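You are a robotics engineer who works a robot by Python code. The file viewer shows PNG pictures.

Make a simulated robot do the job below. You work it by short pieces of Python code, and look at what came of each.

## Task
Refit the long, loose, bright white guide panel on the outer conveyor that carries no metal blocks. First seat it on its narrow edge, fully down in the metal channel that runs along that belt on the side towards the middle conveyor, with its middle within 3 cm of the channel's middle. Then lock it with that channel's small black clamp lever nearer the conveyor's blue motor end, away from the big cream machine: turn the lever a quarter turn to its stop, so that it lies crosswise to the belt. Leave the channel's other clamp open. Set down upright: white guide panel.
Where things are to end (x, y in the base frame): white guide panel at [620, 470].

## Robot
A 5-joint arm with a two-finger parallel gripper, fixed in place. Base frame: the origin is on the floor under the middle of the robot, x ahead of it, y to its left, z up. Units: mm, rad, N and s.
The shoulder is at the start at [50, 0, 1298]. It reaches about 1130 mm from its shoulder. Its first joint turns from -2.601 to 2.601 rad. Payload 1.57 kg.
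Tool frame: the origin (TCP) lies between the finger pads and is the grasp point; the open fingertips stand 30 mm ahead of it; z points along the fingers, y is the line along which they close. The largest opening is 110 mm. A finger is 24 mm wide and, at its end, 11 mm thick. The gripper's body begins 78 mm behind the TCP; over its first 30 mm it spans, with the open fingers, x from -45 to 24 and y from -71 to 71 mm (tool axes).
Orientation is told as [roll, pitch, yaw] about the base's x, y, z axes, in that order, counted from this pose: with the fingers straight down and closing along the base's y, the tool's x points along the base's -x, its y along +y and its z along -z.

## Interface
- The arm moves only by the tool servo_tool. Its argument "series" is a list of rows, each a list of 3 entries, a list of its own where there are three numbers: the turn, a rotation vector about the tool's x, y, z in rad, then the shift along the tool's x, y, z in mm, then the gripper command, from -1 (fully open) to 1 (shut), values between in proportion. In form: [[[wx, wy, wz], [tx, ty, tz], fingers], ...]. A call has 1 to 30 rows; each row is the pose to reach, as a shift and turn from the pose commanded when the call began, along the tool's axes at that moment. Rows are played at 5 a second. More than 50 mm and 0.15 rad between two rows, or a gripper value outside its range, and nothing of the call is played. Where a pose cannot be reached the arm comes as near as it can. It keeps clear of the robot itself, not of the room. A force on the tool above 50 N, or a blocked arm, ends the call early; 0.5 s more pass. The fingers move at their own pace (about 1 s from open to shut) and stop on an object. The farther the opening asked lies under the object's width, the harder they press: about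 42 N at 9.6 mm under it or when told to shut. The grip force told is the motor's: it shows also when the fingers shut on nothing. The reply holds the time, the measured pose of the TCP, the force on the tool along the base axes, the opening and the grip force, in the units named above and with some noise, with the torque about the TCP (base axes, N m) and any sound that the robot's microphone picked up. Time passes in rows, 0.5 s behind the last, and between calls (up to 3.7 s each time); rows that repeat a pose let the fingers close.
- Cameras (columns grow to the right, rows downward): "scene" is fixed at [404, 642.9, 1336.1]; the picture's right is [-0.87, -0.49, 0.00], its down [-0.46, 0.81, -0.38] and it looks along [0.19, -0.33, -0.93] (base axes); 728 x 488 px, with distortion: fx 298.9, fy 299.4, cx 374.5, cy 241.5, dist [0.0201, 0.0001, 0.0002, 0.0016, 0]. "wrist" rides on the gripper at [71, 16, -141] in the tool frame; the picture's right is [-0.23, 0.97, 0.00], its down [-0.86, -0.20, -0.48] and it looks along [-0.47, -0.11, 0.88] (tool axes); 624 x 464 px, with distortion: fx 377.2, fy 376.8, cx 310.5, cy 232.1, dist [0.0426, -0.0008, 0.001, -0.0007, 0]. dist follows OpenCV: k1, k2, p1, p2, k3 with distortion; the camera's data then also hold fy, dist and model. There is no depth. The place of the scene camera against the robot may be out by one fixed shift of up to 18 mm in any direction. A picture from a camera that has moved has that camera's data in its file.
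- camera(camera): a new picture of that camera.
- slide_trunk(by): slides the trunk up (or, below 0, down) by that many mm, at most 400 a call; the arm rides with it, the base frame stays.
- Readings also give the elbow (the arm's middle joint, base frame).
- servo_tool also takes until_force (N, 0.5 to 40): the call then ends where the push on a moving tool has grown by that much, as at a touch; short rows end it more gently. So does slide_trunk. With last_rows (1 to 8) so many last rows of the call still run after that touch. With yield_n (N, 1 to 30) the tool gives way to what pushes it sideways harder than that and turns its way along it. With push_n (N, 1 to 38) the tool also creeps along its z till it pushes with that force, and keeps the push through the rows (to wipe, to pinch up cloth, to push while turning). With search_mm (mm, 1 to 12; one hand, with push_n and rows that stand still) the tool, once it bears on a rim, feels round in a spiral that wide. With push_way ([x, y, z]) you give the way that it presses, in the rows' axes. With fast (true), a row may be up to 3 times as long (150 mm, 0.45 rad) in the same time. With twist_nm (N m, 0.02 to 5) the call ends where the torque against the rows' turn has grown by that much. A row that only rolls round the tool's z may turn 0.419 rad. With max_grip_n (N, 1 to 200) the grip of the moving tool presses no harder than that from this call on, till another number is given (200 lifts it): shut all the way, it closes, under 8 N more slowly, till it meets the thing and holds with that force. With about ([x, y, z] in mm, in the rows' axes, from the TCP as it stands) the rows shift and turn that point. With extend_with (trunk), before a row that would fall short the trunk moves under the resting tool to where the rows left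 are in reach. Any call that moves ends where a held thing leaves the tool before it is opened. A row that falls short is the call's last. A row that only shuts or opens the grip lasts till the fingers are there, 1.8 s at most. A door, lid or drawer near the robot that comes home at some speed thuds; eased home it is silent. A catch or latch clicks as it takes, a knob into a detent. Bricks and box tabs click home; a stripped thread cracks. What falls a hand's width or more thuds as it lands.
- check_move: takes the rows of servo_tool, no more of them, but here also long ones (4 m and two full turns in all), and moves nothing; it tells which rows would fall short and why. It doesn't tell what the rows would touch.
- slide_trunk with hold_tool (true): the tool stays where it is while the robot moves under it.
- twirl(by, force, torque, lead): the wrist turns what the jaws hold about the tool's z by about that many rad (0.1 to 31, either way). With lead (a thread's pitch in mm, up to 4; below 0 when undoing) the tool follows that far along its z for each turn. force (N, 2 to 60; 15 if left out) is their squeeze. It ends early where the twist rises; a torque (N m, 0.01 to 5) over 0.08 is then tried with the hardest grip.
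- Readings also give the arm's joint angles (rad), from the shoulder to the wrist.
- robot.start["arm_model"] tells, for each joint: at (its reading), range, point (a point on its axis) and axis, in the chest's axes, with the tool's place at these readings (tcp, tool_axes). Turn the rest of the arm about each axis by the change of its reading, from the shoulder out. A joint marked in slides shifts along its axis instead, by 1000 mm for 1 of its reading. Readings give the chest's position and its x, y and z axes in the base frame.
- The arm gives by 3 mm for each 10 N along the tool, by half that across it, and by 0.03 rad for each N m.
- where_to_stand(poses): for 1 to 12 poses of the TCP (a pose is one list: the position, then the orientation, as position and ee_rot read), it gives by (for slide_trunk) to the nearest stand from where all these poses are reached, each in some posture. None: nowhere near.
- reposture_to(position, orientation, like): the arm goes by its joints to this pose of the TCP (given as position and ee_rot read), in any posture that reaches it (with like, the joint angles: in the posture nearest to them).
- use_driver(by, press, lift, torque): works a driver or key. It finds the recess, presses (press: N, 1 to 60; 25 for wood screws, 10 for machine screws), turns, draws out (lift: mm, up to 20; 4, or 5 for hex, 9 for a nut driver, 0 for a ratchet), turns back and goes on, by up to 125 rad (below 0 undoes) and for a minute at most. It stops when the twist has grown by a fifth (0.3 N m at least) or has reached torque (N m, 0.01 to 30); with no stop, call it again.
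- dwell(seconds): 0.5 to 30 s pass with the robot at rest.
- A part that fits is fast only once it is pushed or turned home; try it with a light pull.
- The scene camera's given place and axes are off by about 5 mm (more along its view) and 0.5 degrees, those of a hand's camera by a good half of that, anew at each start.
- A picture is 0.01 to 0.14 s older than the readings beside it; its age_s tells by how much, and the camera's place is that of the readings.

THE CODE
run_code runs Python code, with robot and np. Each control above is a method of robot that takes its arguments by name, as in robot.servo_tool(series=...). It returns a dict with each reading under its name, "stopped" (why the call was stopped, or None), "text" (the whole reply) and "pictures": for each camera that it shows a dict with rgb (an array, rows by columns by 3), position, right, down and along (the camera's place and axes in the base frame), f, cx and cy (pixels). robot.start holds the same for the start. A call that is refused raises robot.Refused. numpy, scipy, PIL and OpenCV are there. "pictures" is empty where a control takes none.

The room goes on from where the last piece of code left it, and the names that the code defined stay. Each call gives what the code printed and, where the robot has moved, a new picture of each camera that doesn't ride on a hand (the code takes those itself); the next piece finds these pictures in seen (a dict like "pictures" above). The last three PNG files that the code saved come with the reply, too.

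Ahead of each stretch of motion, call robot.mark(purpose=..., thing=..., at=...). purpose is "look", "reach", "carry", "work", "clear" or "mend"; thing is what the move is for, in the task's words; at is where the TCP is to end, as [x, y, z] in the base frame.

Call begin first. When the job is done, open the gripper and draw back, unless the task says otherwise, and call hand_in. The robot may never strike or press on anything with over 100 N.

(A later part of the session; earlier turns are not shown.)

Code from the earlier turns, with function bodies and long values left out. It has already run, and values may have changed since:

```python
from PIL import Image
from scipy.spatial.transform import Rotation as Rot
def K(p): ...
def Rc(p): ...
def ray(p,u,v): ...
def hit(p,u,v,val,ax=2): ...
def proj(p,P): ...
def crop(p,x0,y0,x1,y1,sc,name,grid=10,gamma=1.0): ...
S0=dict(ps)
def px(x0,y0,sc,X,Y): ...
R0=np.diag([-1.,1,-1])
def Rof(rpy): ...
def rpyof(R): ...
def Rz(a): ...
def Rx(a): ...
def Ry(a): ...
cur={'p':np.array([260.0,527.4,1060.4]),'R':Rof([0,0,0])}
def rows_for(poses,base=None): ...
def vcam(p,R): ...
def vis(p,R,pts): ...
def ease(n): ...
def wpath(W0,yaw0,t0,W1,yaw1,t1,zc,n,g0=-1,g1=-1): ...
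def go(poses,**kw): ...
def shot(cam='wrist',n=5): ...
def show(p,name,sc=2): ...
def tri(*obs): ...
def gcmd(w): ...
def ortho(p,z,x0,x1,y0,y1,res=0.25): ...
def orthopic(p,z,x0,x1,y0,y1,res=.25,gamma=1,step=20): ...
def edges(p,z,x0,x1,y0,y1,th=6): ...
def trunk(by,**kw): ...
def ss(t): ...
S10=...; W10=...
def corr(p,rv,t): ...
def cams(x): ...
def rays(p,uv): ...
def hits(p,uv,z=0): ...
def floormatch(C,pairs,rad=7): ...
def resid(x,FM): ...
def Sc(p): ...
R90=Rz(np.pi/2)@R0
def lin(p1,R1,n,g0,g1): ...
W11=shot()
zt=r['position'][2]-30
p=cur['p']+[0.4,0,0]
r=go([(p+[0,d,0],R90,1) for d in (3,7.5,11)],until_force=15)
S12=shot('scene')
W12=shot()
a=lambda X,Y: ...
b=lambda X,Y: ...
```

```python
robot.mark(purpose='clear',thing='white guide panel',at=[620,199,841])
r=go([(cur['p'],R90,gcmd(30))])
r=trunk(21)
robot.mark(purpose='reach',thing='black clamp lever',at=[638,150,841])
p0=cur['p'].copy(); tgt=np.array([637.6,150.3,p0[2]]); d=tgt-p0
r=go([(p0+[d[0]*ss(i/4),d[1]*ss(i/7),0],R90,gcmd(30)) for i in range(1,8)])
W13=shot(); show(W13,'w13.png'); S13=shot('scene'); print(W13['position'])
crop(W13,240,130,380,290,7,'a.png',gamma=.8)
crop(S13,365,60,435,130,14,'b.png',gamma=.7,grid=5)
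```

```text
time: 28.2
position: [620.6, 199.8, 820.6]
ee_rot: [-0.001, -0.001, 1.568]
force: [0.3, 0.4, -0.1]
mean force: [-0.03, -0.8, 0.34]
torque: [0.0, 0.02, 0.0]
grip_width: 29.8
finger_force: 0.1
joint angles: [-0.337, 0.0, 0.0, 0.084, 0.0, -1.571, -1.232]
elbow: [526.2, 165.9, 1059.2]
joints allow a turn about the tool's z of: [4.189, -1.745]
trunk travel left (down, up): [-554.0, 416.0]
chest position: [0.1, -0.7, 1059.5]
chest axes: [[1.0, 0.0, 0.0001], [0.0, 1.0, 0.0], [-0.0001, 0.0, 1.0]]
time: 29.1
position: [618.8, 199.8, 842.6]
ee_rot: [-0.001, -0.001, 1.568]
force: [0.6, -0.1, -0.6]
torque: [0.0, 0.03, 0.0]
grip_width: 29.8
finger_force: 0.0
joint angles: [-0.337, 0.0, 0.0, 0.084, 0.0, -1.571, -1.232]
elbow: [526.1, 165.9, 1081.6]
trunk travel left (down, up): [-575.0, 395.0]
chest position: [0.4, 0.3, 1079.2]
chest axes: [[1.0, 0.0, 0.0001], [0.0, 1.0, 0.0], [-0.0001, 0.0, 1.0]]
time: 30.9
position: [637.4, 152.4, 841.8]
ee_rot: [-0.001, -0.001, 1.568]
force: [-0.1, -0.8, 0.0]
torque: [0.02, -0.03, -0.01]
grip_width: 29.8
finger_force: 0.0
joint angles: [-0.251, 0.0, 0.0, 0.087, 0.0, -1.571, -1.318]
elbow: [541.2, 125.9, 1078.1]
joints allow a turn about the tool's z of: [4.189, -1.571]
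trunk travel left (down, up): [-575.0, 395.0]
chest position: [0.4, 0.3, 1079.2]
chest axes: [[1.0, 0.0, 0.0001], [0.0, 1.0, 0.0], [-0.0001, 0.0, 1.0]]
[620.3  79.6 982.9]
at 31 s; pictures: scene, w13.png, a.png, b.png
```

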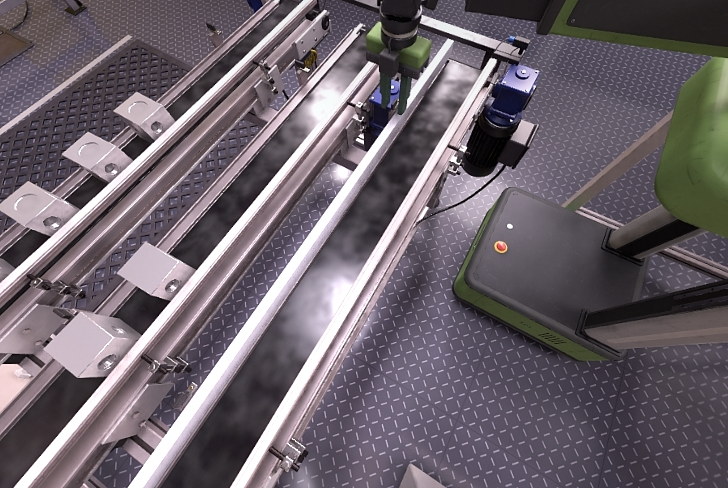

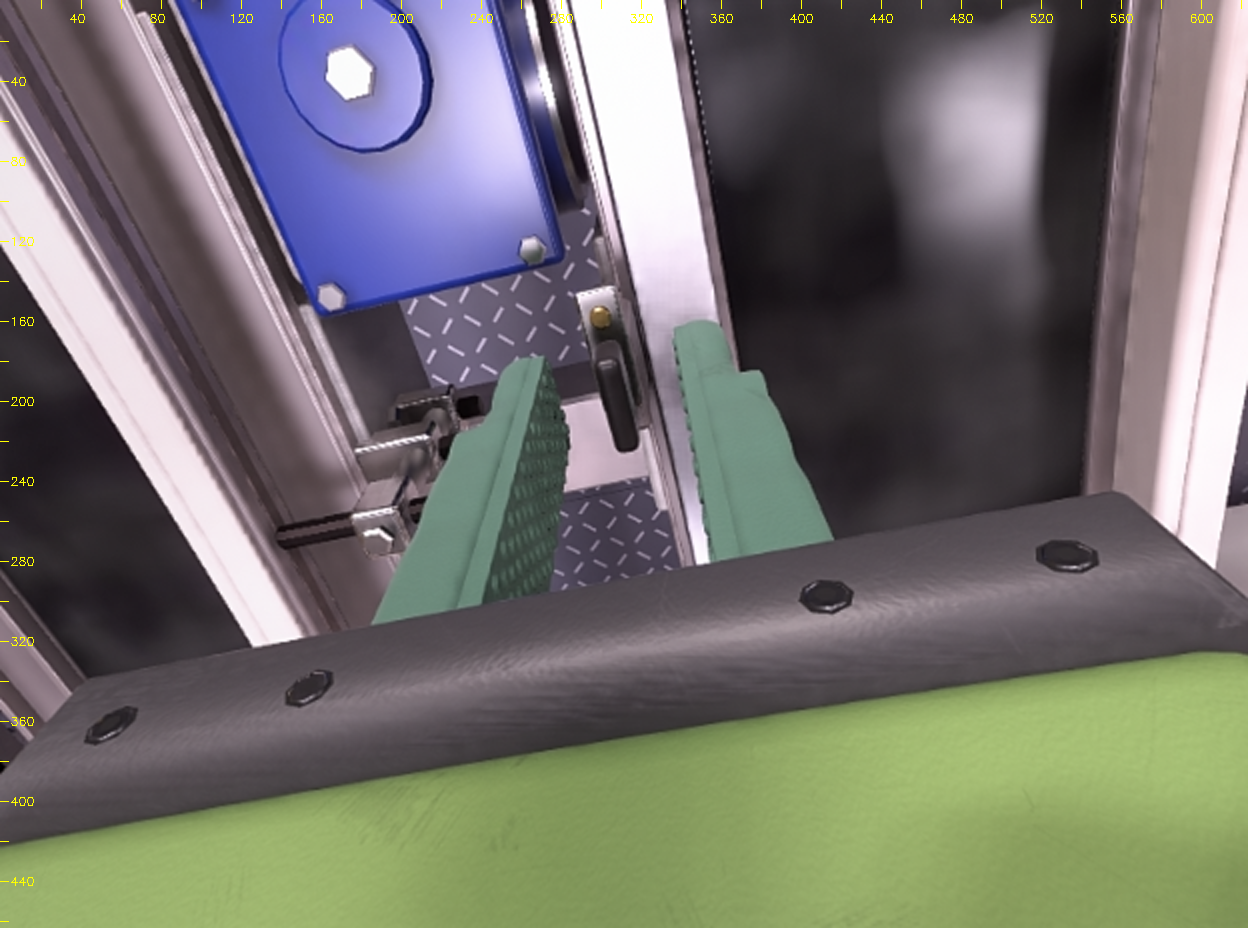

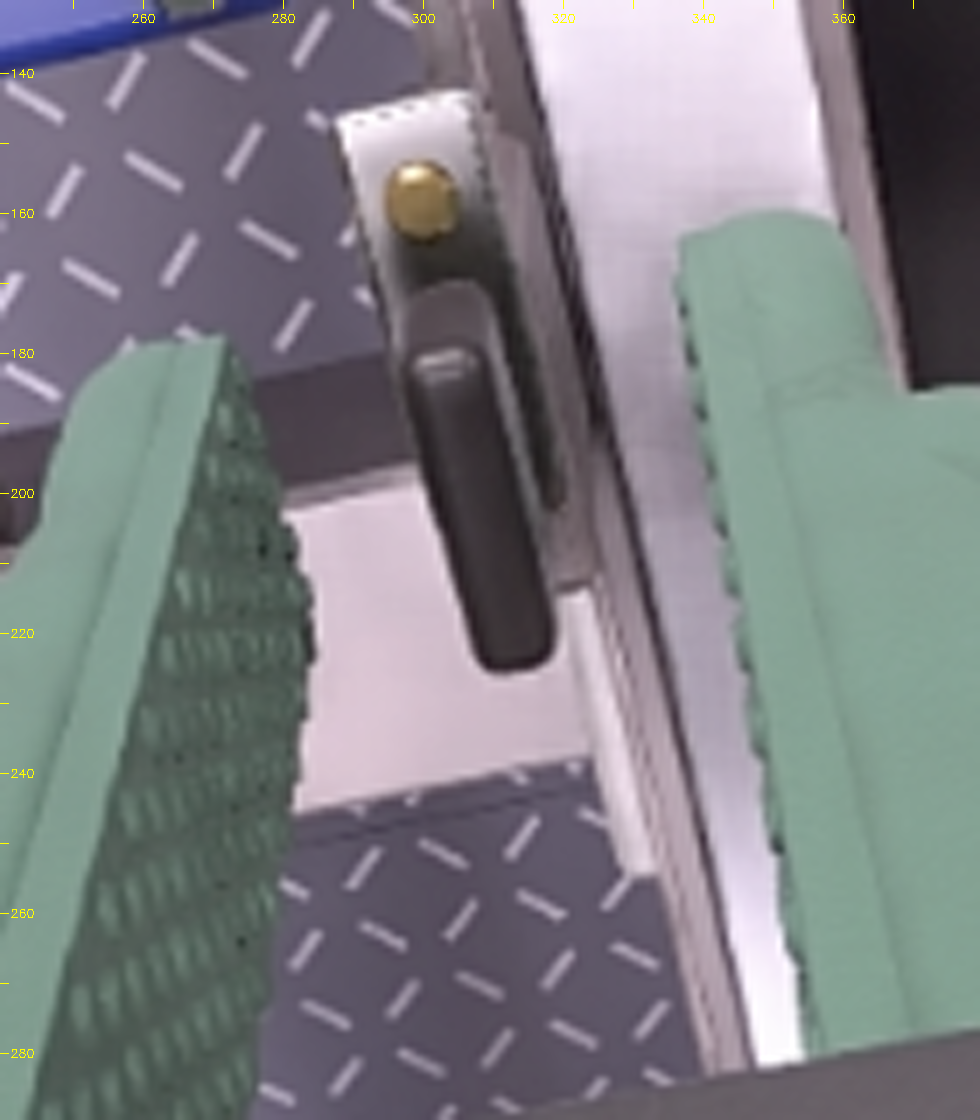

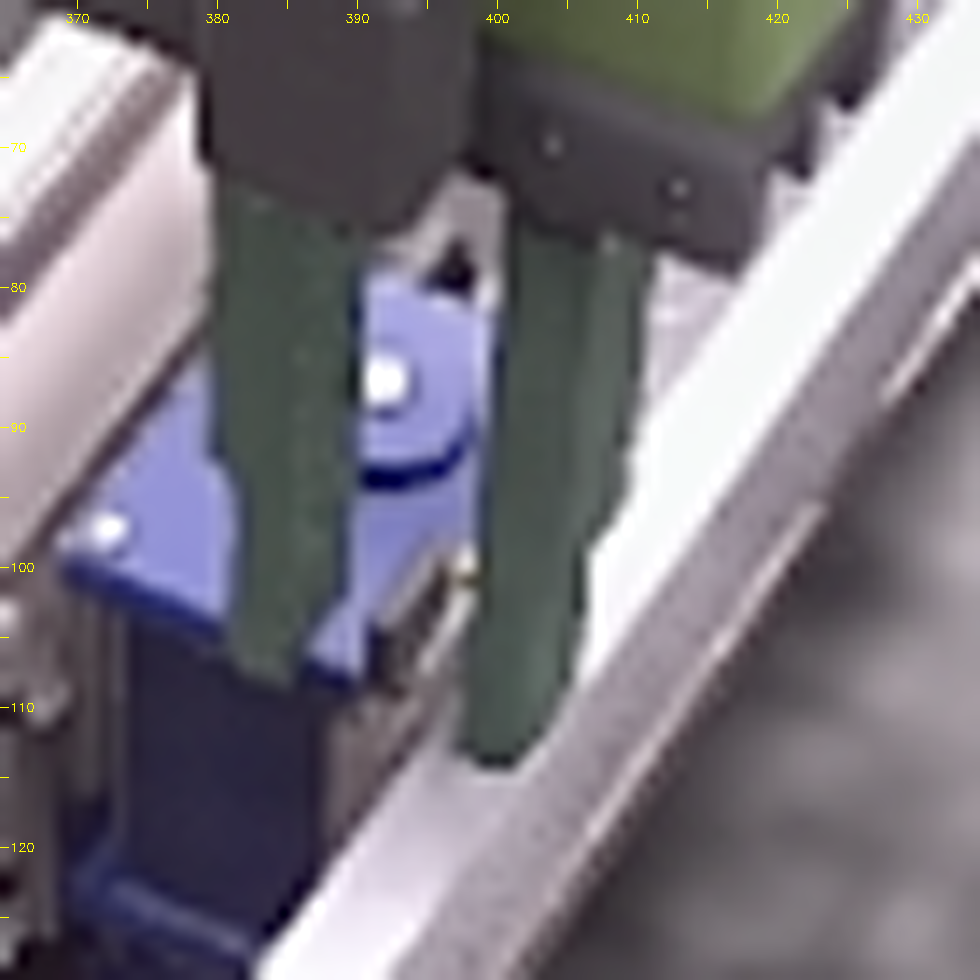

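```python
T=vcam([0,0,0],R90)  # camera with TCP at the origin
for w,l,rr in [(110,px(0,160,4,772,141),px(400,60,5,113,427)),(40,px(230,140,8,257,322),px(230,140,8,936,174)),(29.8,px(240,130,7,225,337),px(240,130,7,678,238))]:
    A=hit(T,*l,-30);B=hit(T,*rr,-30); print(w,A.round(1),B.round(1),(A-B)[0].round(2))
c_=lambda X,Y:(W13,px(240,130,7,X,Y))
print('pin',tri(b(303,283),c_(422,200)),tri(a(355,440),c_(422,200)),tri(a(355,440),b(303,283),c_(422,200)))
print('base',tri(b(358,408),c_(447,283)))
print('top end',tri(b(455,966),c_(517,672)))
print('post',tri(b(622,872),c_(593,572)))
print('bolt',tri((W11,px(0,0,2,394,118)),(W13,px(0,0,2,532,250))),tri((W11,px(0,0,2,394,118)),(W10,px(0,0,2,564,255))))
for z in (-33,-30,-27): print(z,'handle base',hit(T,*c_(447,283)[1],z).round(1),'top end',hit(T,*c_(517,672)[1],z+13.5).round(1),'pin',hit(T,*c_(422,200)[1],z+2.5).round(1),'post',hit(T,*c_(593,572)[1],z-3.5).round(1))
print(edges(W13,803,600,640,100,110,60))
```

```text
110 [ 56.5 -13.4 -30. ] [-54.3 -12.9 -30. ] 110.84
40 [ 21.6 -13.4 -30. ] [-19.5 -13.2 -30. ] 41.15
29.8 [ 16.7 -13.3 -30. ] [-14.7 -13.2 -30. ] 31.39
pin (array([637.1, 129.5, 817.3]), [[0.3, -0.4], [-0.2, 0.3]]) (array([635.1, 123.9, 835.5]), [[0.0, 0.1], [-0.0, -0.1]]) (array([636.7, 129.3, 817.9]), [[-0.6, 0.5], [0.6, -1.0], [0.3, 0.1]])
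base (array([636.7, 135.4, 816.7]), [[-0.1, 0.1], [0.1, -0.1]])
top end (array([637.5, 158.4, 829.1]), [[0.1, -0.2], [-0.1, 0.1]])
post (array([632.4, 161.6, 809.6]), [[0.0, -0.1], [-0.0, 0.0]])
bolt (array([653.1, 117.9, 785.3]), [[0.1, -0.2], [-0.1, 0.1]]) (array([652.9, 117.8, 785.5]), [[0.4, -0.7], [-0.3, 0.4]])
-33 handle base [  1.4 -12.6 -33. ] top end [  1.9  10.9 -19.5] pin [  1.4 -19.4 -30.5] post [ -3.6  12.7 -36.5]
-30 handle base [  1.1 -13.6 -30. ] top end [  1.6   9.4 -16.5] pin [  1.1 -20.3 -27.5] post [ -3.8  11.3 -33.5]
-27 handle base [  0.8 -14.6 -27. ] top end [  1.3   7.9 -13.5] pin [  0.8 -21.2 -24.5] post [ -4.    9.9 -30.5]
[(607.2, 126), (610.1, 195), (628.5, -245), (629.5, 226), (631.4, -111), (632.6, -177)]
at 31 s; pictures: none, as the robot has not moved
```

```python
robot.mark(purpose='reach',thing='black clamp lever',at=[638,149,845])
r=trunk(4)
r=go([(cur['p']+[0.2,-1.0,0],R90,1)])
W14=shot(); S14=shot('scene')
crop(W14,240,110,380,270,6,'a.png',gamma=.8)
crop(S14,365,60,435,130,12,'b.png',gamma=.7,grid=5)
```

```text
time: 31.6
position: [636.6, 151.0, 845.6]
ee_rot: [-0.001, -0.001, 1.568]
force: [-0.1, -0.1, 1.0]
torque: [-0.01, 0.0, -0.03]
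grip_width: 29.8
finger_force: 0.0
joint angles: [-0.253, 0.0, 0.0, 0.086, 0.0, -1.571, -1.318]
elbow: [541.9, 127.5, 1083.7]
trunk travel left (down, up): [-579.0, 391.0]
chest position: [-0.6, 0.0, 1082.9]
chest axes: [[1.0, 0.0, 0.0001], [0.0, 1.0, 0.0], [-0.0001, 0.0, 1.0]]
time: 32.2
position: [637.2, 150.3, 846.0]
ee_rot: [-0.001, -0.001, 1.568]
force: [-1.0, 0.9, 0.2]
torque: [0.0, 0.01, 0.03]
grip_width: 5.8
finger_force: 42.4
joint angles: [-0.251, 0.0, 0.0, 0.087, 0.0, -1.571, -1.319]
elbow: [541.7, 126.7, 1081.5]
joints allow a turn about the tool's z of: [4.189, -1.571]
trunk travel left (down, up): [-579.0, 391.0]
chest position: [-0.6, 0.1, 1082.9]
chest axes: [[1.0, 0.0, 0.0001], [0.0, 1.0, -0.0001], [-0.0001, 0.0001, 1.0]]
at 32 s; pictures: scene, a.png, b.png
```

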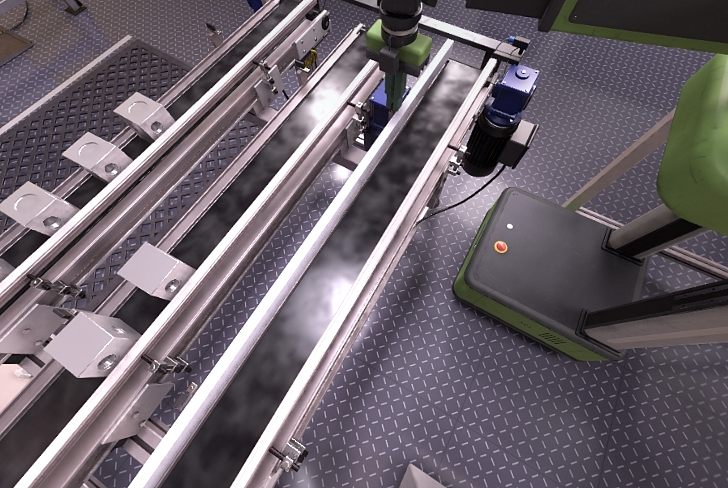

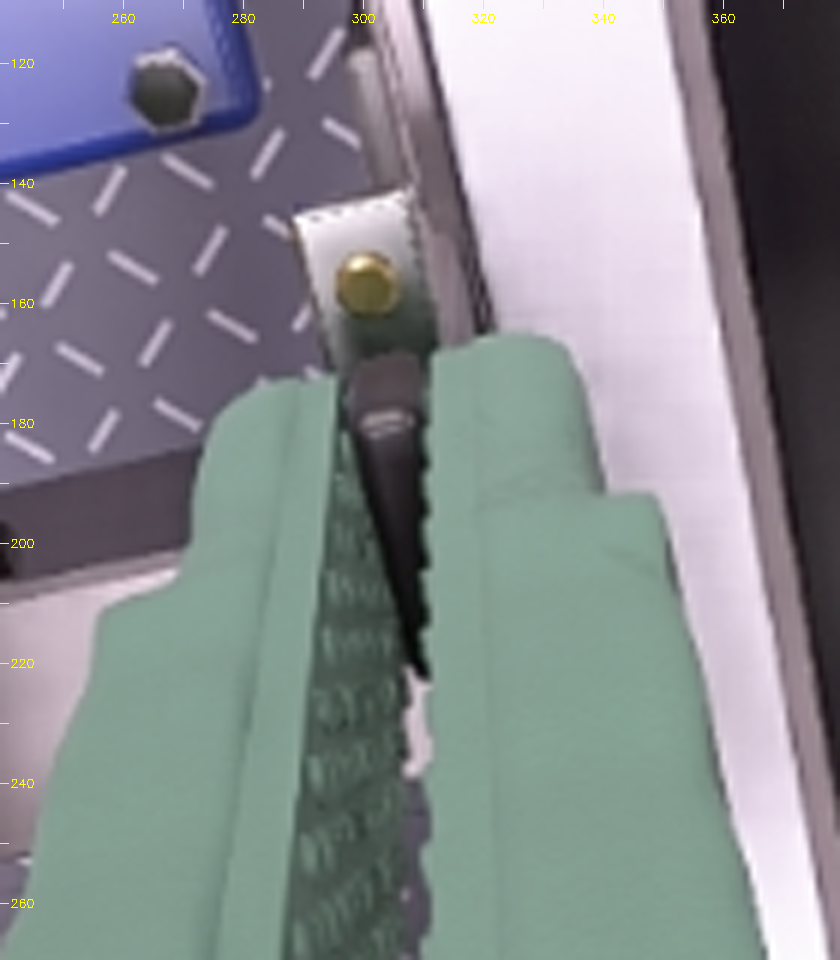

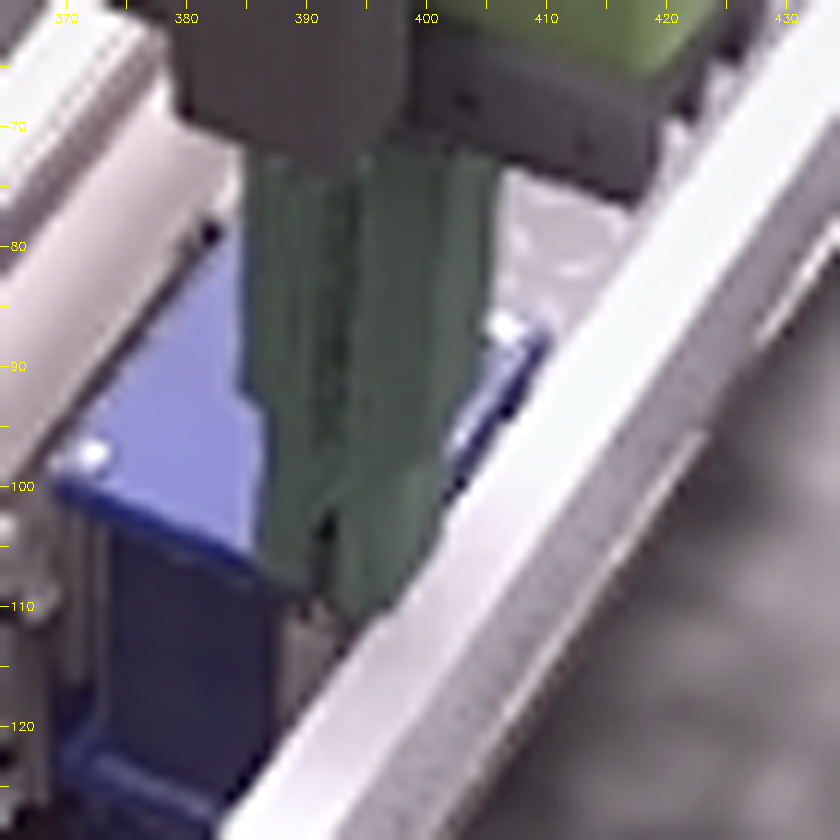

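```python
robot.mark(purpose='work',thing='black clamp lever',at=[637,150,846])
angs=[.05,.14,.26,.39,.52,.65,.78,.91,1.04,1.17,1.29,1.39,1.47,1.53,1.57,1.60]
path=[(cur['p'].copy(),Rz(np.pi/2-a_)@R0,1) for a_ in angs]
c=robot.check_move(series=rows_for(path)); print(c['text'])
if 'every row' in c['text']:
    r=go(path,twist_nm=0.5)
    W15=shot(); S15=shot('scene'); show(W15,'w15.png')
    crop(S15,365,60,435,130,12,'b.png',gamma=.7,grid=5)
```

```text
every row is in reach
time: 36.5
position: [638.9, 150.7, 846.2]
ee_rot: [0.0, -0.001, 0.0]
force: [1.0, -0.4, 0.1]
torque: [0.03, -0.04, 0.14]
grip_width: 5.8
finger_force: 42.0
joint angles: [-0.25, 0.0, 0.0, 0.087, 0.0, -1.571, 0.251]
elbow: [541.4, 126.4, 1082.6]
joints allow a turn about the tool's z of: [2.618, -3.142]
trunk travel left (down, up): [-579.0, 391.0]
chest position: [-0.6, 0.0, 1082.9]
chest axes: [[1.0, 0.0, 0.0001], [0.0, 1.0, 0.0], [-0.0001, 0.0, 1.0]]
heard: click
stopped in row 16: the torque grew by the amount asked; the commanded pose is now the measured one
at 37 s; pictures: scene, w15.png, b.png
```

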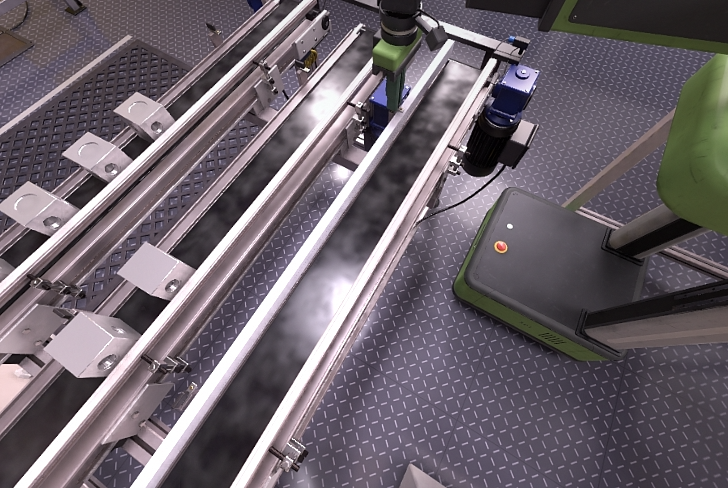

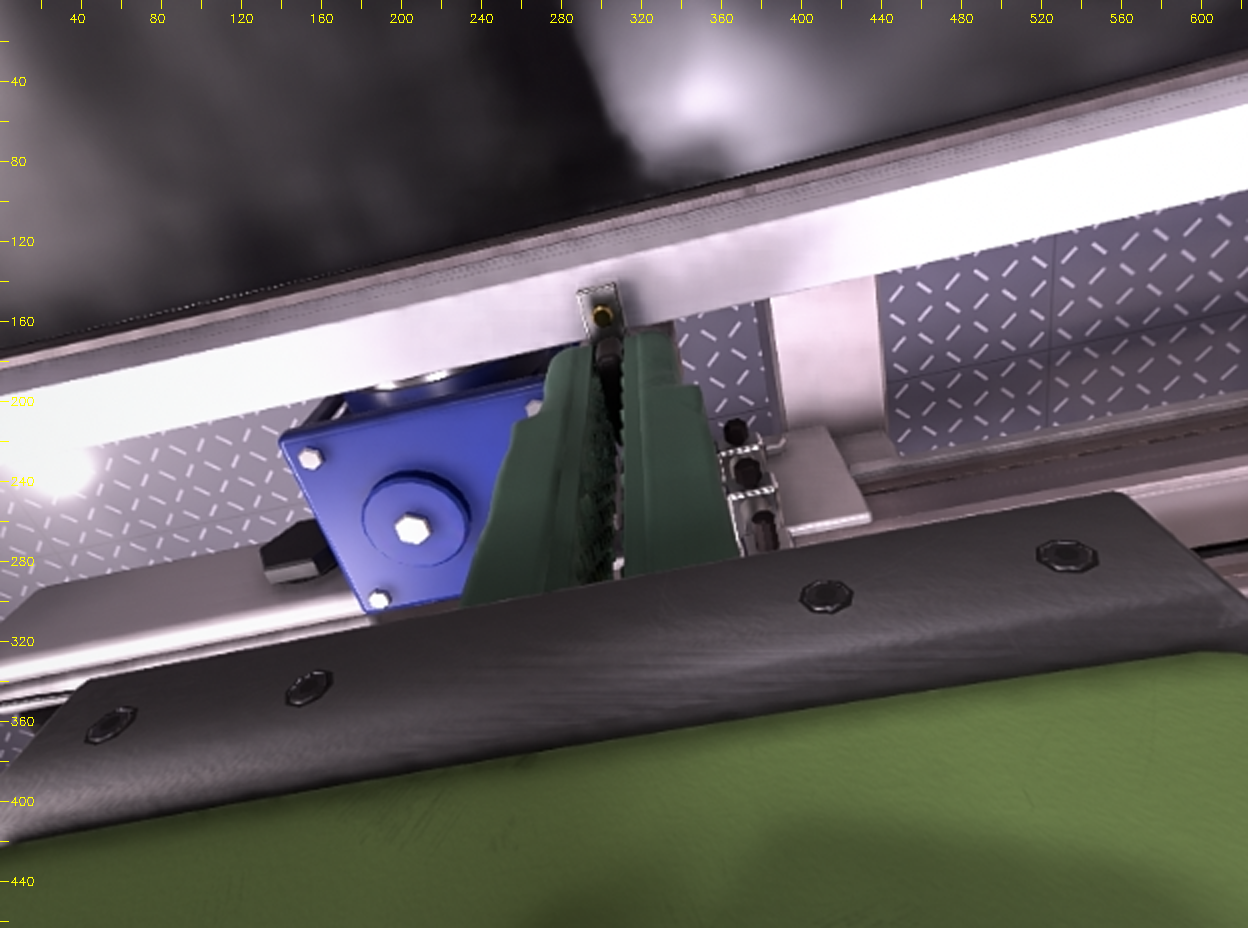

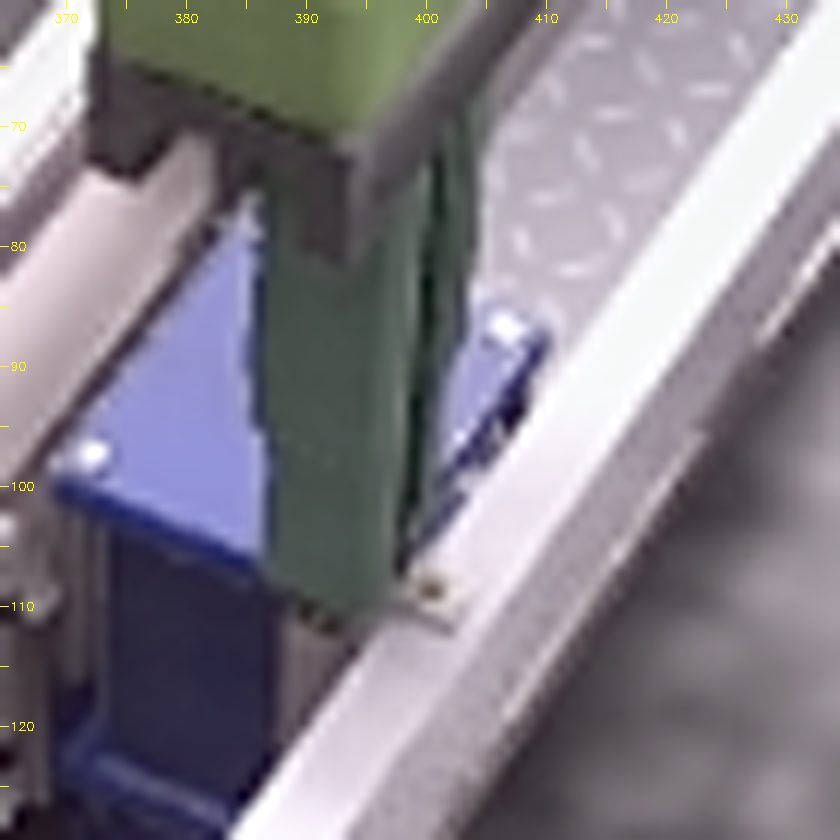

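```python
robot.mark(purpose='clear',thing='black clamp lever',at=[638,150,1006])
r=go([(cur['p'],cur['R'],-1)])
r=trunk(160)
W16=shot(); S16=shot('scene'); show(W16,'w16.png'); show(S16,'s16.png')
for y in (-90,-20,60,260,400,520,700,880): print(y,edges(S16,770,595,655,y,y+30,12))
Image.fromarray(np.hstack([orthopic(W16,806,560,700,-200,200,.4,1.),orthopic(W16,773,560,700,-200,200,.4,1.),orthopic(W16,812,600,670,100,200,.1,.8,10)])).save('a.png')
```

```text
time: 37.7
position: [638.5, 150.7, 846.2]
ee_rot: [0.0, -0.001, 0.0]
force: [0.1, -1.1, 0.0]
mean force: [0.19, -0.04, -0.1]
torque: [-0.01, 0.03, 0.02]
grip_width: 109.9
finger_force: 0.0
joint angles: [-0.25, 0.0, 0.0, 0.087, 0.0, -1.571, 0.251]
elbow: [541.4, 126.4, 1082.6]
joints allow a turn about the tool's z of: [2.618, -3.142]
trunk travel left (down, up): [-579.0, 391.0]
chest position: [-0.6, 0.0, 1082.9]
chest axes: [[1.0, 0.0, 0.0001], [0.0, 1.0, 0.0], [-0.0001, 0.0, 1.0]]
time: 40.0
position: [638.6, 150.2, 1005.0]
ee_rot: [0.0, -0.001, 0.0]
force: [0.4, -0.1, -0.2]
torque: [-0.02, 0.0, 0.0]
grip_width: 109.9
finger_force: 0.1
joint angles: [-0.251, 0.0, 0.0, 0.087, 0.0, -1.571, 0.251]
elbow: [541.2, 125.0, 1247.0]
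trunk travel left (down, up): [-739.0, 231.0]
chest position: [-0.0, 0.2, 1243.5]
chest axes: [[1.0, 0.0, 0.0001], [0.0, 1.0, 0.0], [-0.0001, 0.0, 1.0]]
-90 [(601.9, -18), (606.1, 52), (609.7, -33), (621.7, 44), (641.7, -34)]
-20 [(606.2, 39), (609.6, -21), (622.0, 46), (641.8, -24)]
60 [(606.3, 40), (609.7, -22), (622.3, 46), (642.1, -54), (646.5, -13), (649.7, 36)]
260 [(606.9, 27), (622.2, 29), (642.4, -31)]
400 [(603.3, 19), (610.1, 41), (622.1, 16), (642.8, -71), (646.0, 12)]
520 [(607.0, 34), (610.6, 20), (622.4, 17), (643.0, -63)]
700 [(603.8, 13), (607.3, 27), (610.7, 33), (622.9, 24), (643.3, -85), (645.9, 12)]
880 [(604.0, 24), (607.6, 20), (610.9, 49), (623.2, 30), (643.7, -82)]
at 40 s; pictures: scene, w16.png, s16.png, a.png
```

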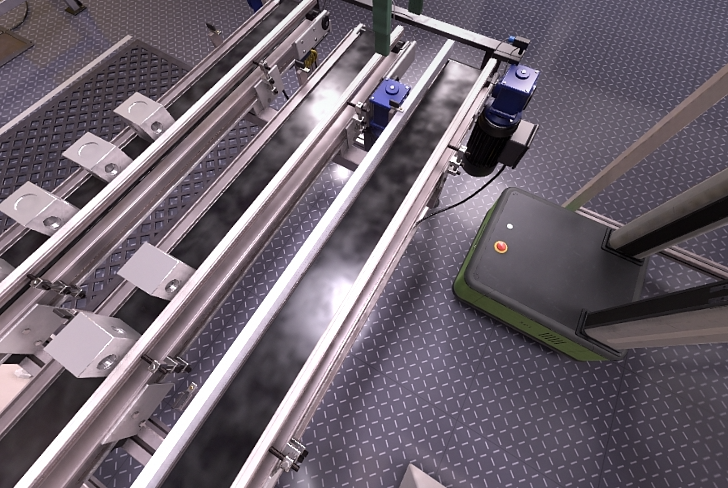

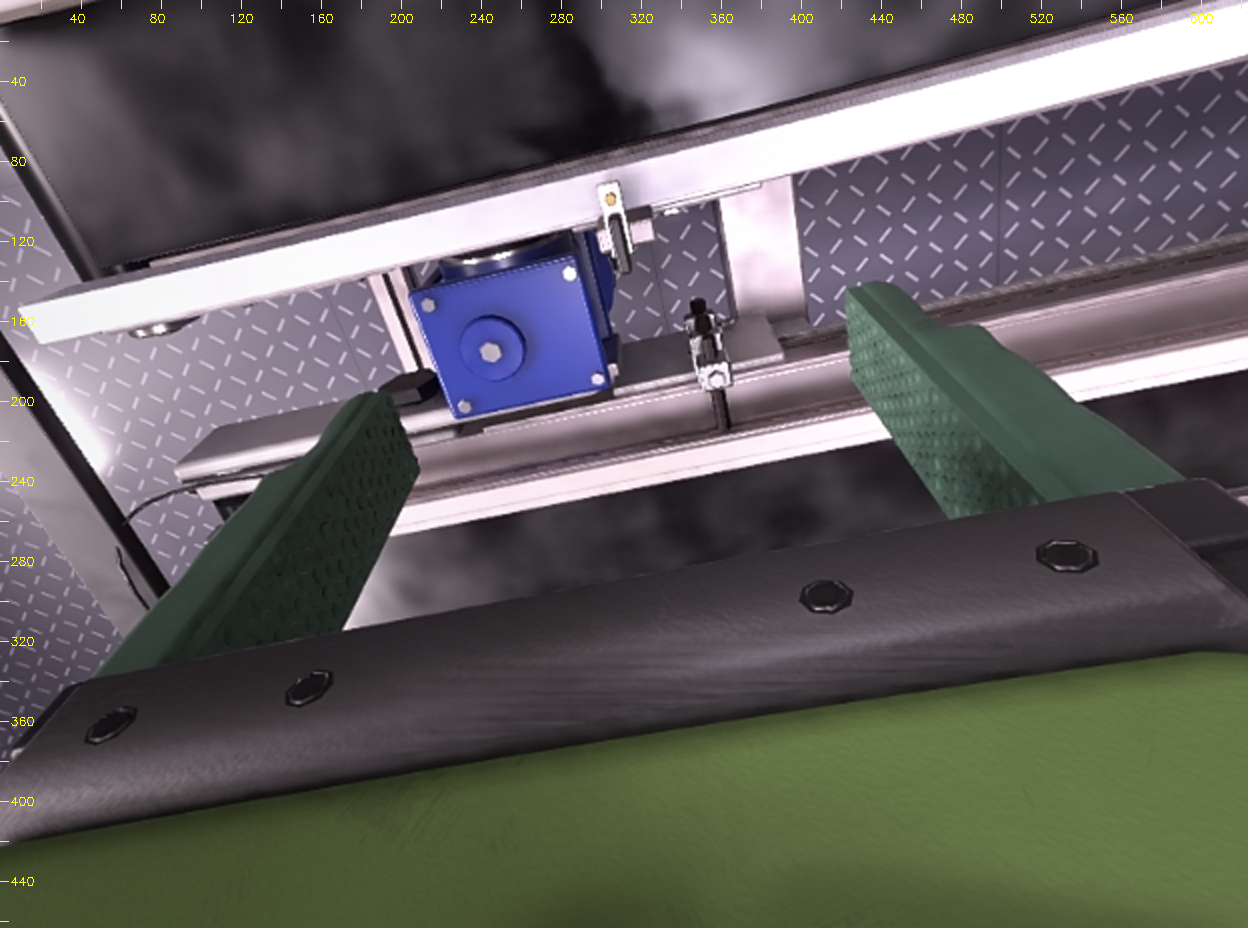

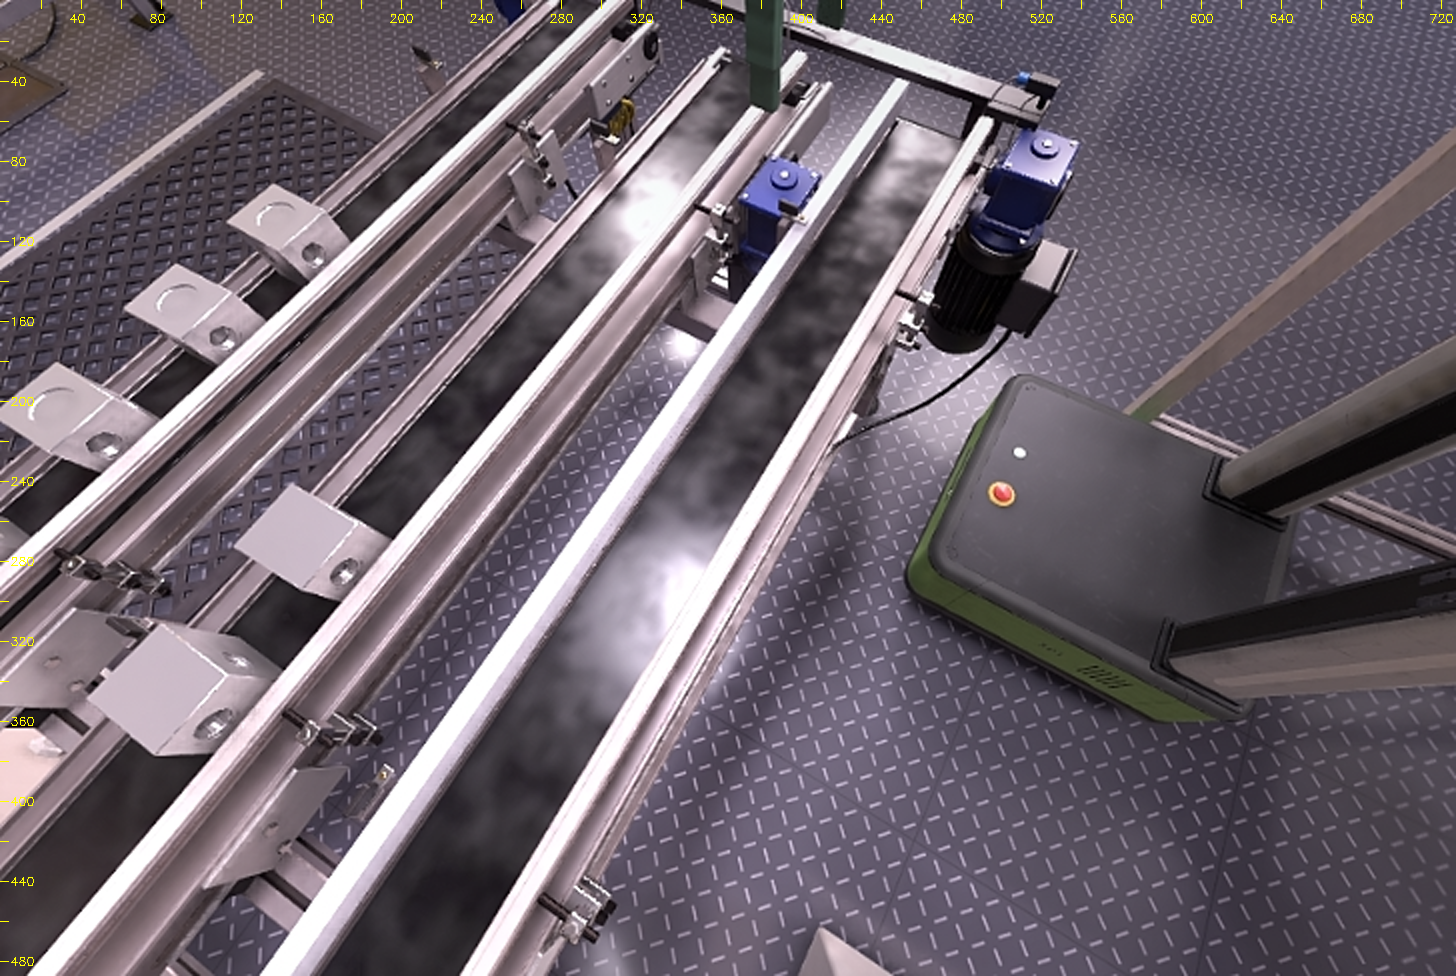

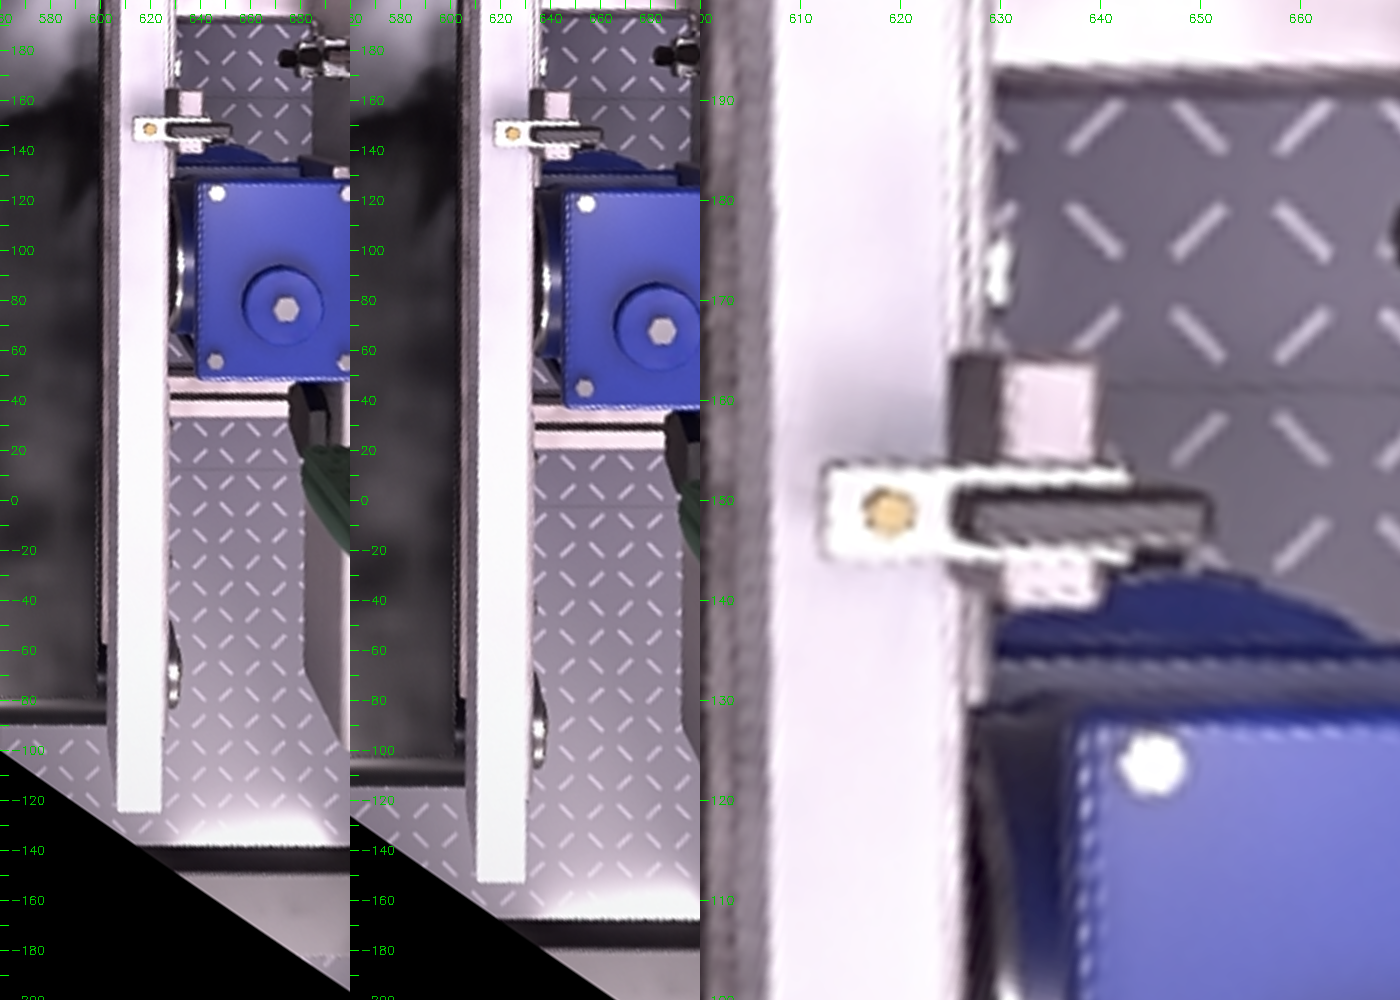

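```python
for nm,W in (('W15',W15),('W16',W16)):
    print(nm,W['position'])
    for y in (20,100,220,270):
        print(y,773,edges(W,773,598,645,y,y+12,15)); print(y,805,edges(W,805,598,645,y,y+12,15))
for nm,S_ in (('S0',S0),('S10',S10),('S13',S13),('S14',S14),('S15',S15),('S16',S16)):
    print(nm,[[e[0] for e in edges(S_,770,565,650,y,y+40,15)] for y in (-60,600,860)])
crop(W15,240,70,400,190,7,'a.png',gamma=1.2)
crop(S16,130,330,330,488,6,'b.png')
```

```text
W15 [567.3 166.1 987.8]
20 773 [(602.1, 47), (602.8, -58), (605.6, 147), (608.2, -84), (609.2, 19), (615.8, 138), (637.2, -96)]
20 805 [(599.8, 165), (602.0, -95), (602.9, 17), (608.6, 153), (626.7, -83)]
100 773 [(603.4, 29), (605.7, 107), (608.1, -33), (608.9, 35), (612.0, 17), (616.2, 80), (637.5, -197)]
100 805 [(599.9, 120), (602.0, -35), (602.8, 34), (608.9, 93), (626.7, -87), (628.9, -116), (629.8, 28), (633.6, -19), (635.8, 44), (637.5, 17)]
220 773 [(603.0, -50), (603.8, 28), (606.2, 101), (608.5, -34), (609.3, 47), (611.0, 18), (613.5, 16), (616.5, 109), (637.9, -119)]
220 805 [(598.4, 30), (600.4, 107), (602.4, -32), (603.1, 53), (604.4, 18), (606.6, 15), (609.2, 121), (627.5, -154), (631.7, 22), (635.0, -23), (638.4, 22), (641.6, -21)]
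270 773 [(603.2, -15), (604.0, 29), (606.3, 86), (609.3, 48), (610.2, 17), (612.3, 19), (613.6, 17), (616.6, 100), (638.2, -161), (643.3, 22)]
270 805 [(598.6, 33), (600.5, 88), (603.1, 66), (604.1, 19), (606.8, 19), (609.3, 99), (627.7, -182), (632.0, 20), (635.1, -20), (638.6, 18), (641.7, -19)]
W16 [ 566.8  166.2 1148. ]
20 773 [(604.4, 81), (606.7, -34), (611.2, 119), (630.7, -36), (632.0, -31)]
20 805 [(601.1, 84), (603.3, -35), (607.3, 132), (625.3, -39), (627.9, -58), (629.3, 24)]
100 773 [(601.8, -18), (604.7, 66), (606.7, -17), (608.0, 21), (611.6, 98), (633.0, -140), (635.9, 19), (644.1, 21)]
100 805 [(601.4, 59), (603.3, -16), (604.4, 28), (607.8, 115), (625.2, -18), (627.4, -136), (630.8, 34), (633.0, -18), (639.3, 59), (640.4, -18), (641.3, 28)]
220 773 [(602.6, -118), (605.2, 63), (607.4, -18), (608.6, 30), (612.1, 105), (633.1, -83), (634.3, 50)]
220 805 [(599.5, -103), (601.9, 72), (603.9, -22), (605.0, 41), (608.2, 114), (627.5, -103)]
270 773 [(602.7, -24), (605.4, 76), (608.5, 43), (612.1, 83), (633.8, -88), (639.5, -17)]
270 805 [(599.6, -32), (600.6, 18), (602.2, 69), (605.1, 43), (608.3, 82), (628.0, -89)]
S0 [[602.1, 605.9, 629.4, 632.6, 635.8], [572.3, 583.7, 604.7, 607.3, 630.6, 633.3, 636.3], [572.6, 584.4, 605.1, 607.7, 631.3, 633.8, 636.7]]
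S10 [[606.2, 609.8, 624.7, 644.7], [602.3, 607.3, 609.9, 612.3, 625.7, 646.3, 648.9], [604.0, 607.8, 610.1, 612.2, 626.3, 646.9, 649.1]]
S13 [[606.2, 609.8, 623.6, 644.3], [602.2, 607.3, 609.9, 625.0, 645.8, 648.5], [604.0, 607.8, 610.0, 612.1, 626.0, 646.5, 648.9]]
S14 [[606.2, 609.8, 623.6, 643.5], [602.2, 607.3, 609.9, 625.0, 645.8, 648.5], [604.0, 607.8, 610.0, 612.1, 626.0, 646.5, 648.9]]
S15 [[606.3, 609.8, 621.9, 641.8], [607.1, 610.6, 622.5, 643.2], [604.0, 607.5, 610.9, 623.1, 643.7]]
S16 [[606.2, 609.8, 621.9, 641.8], [607.1, 610.7, 622.6, 643.1], [604.0, 607.5, 610.9, 623.2, 643.6]]
at 40 s; pictures: a.png, b.png
```

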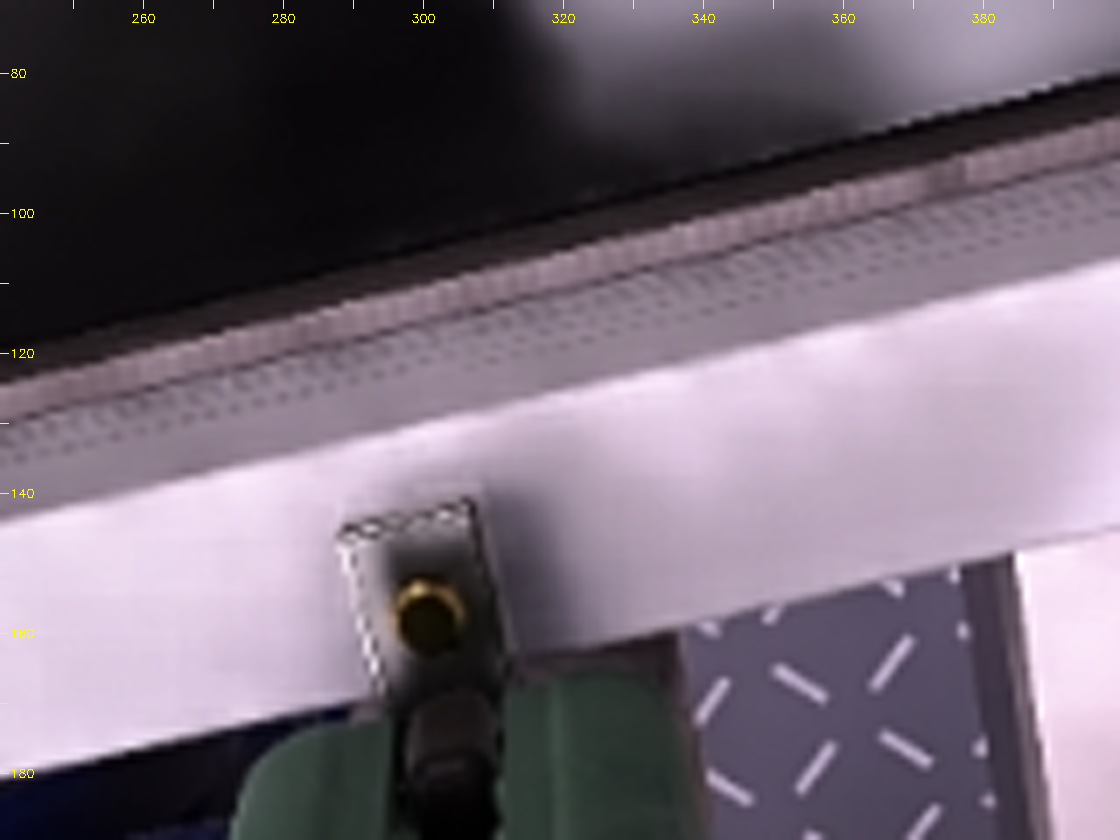

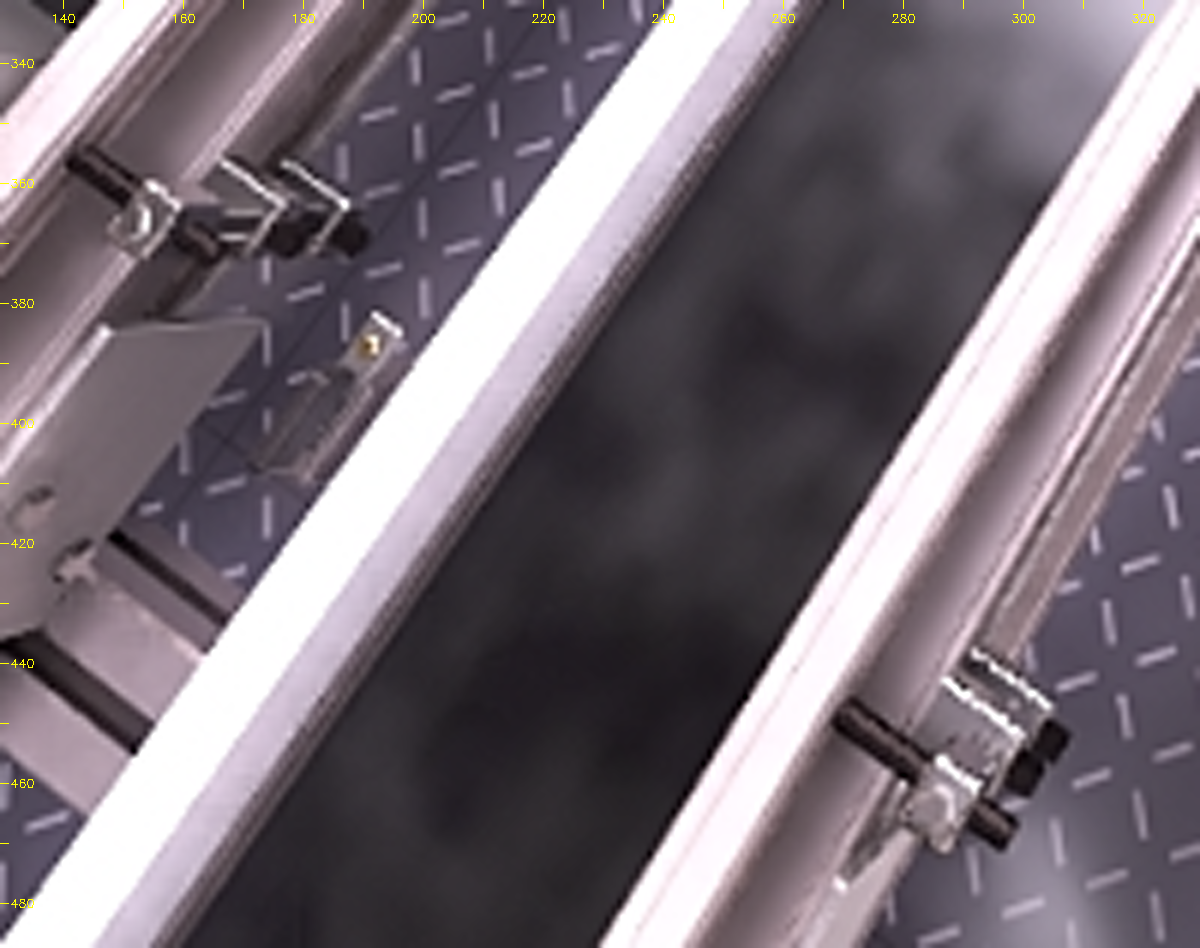

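Request:
hand_in()

```text
Handed in.
```

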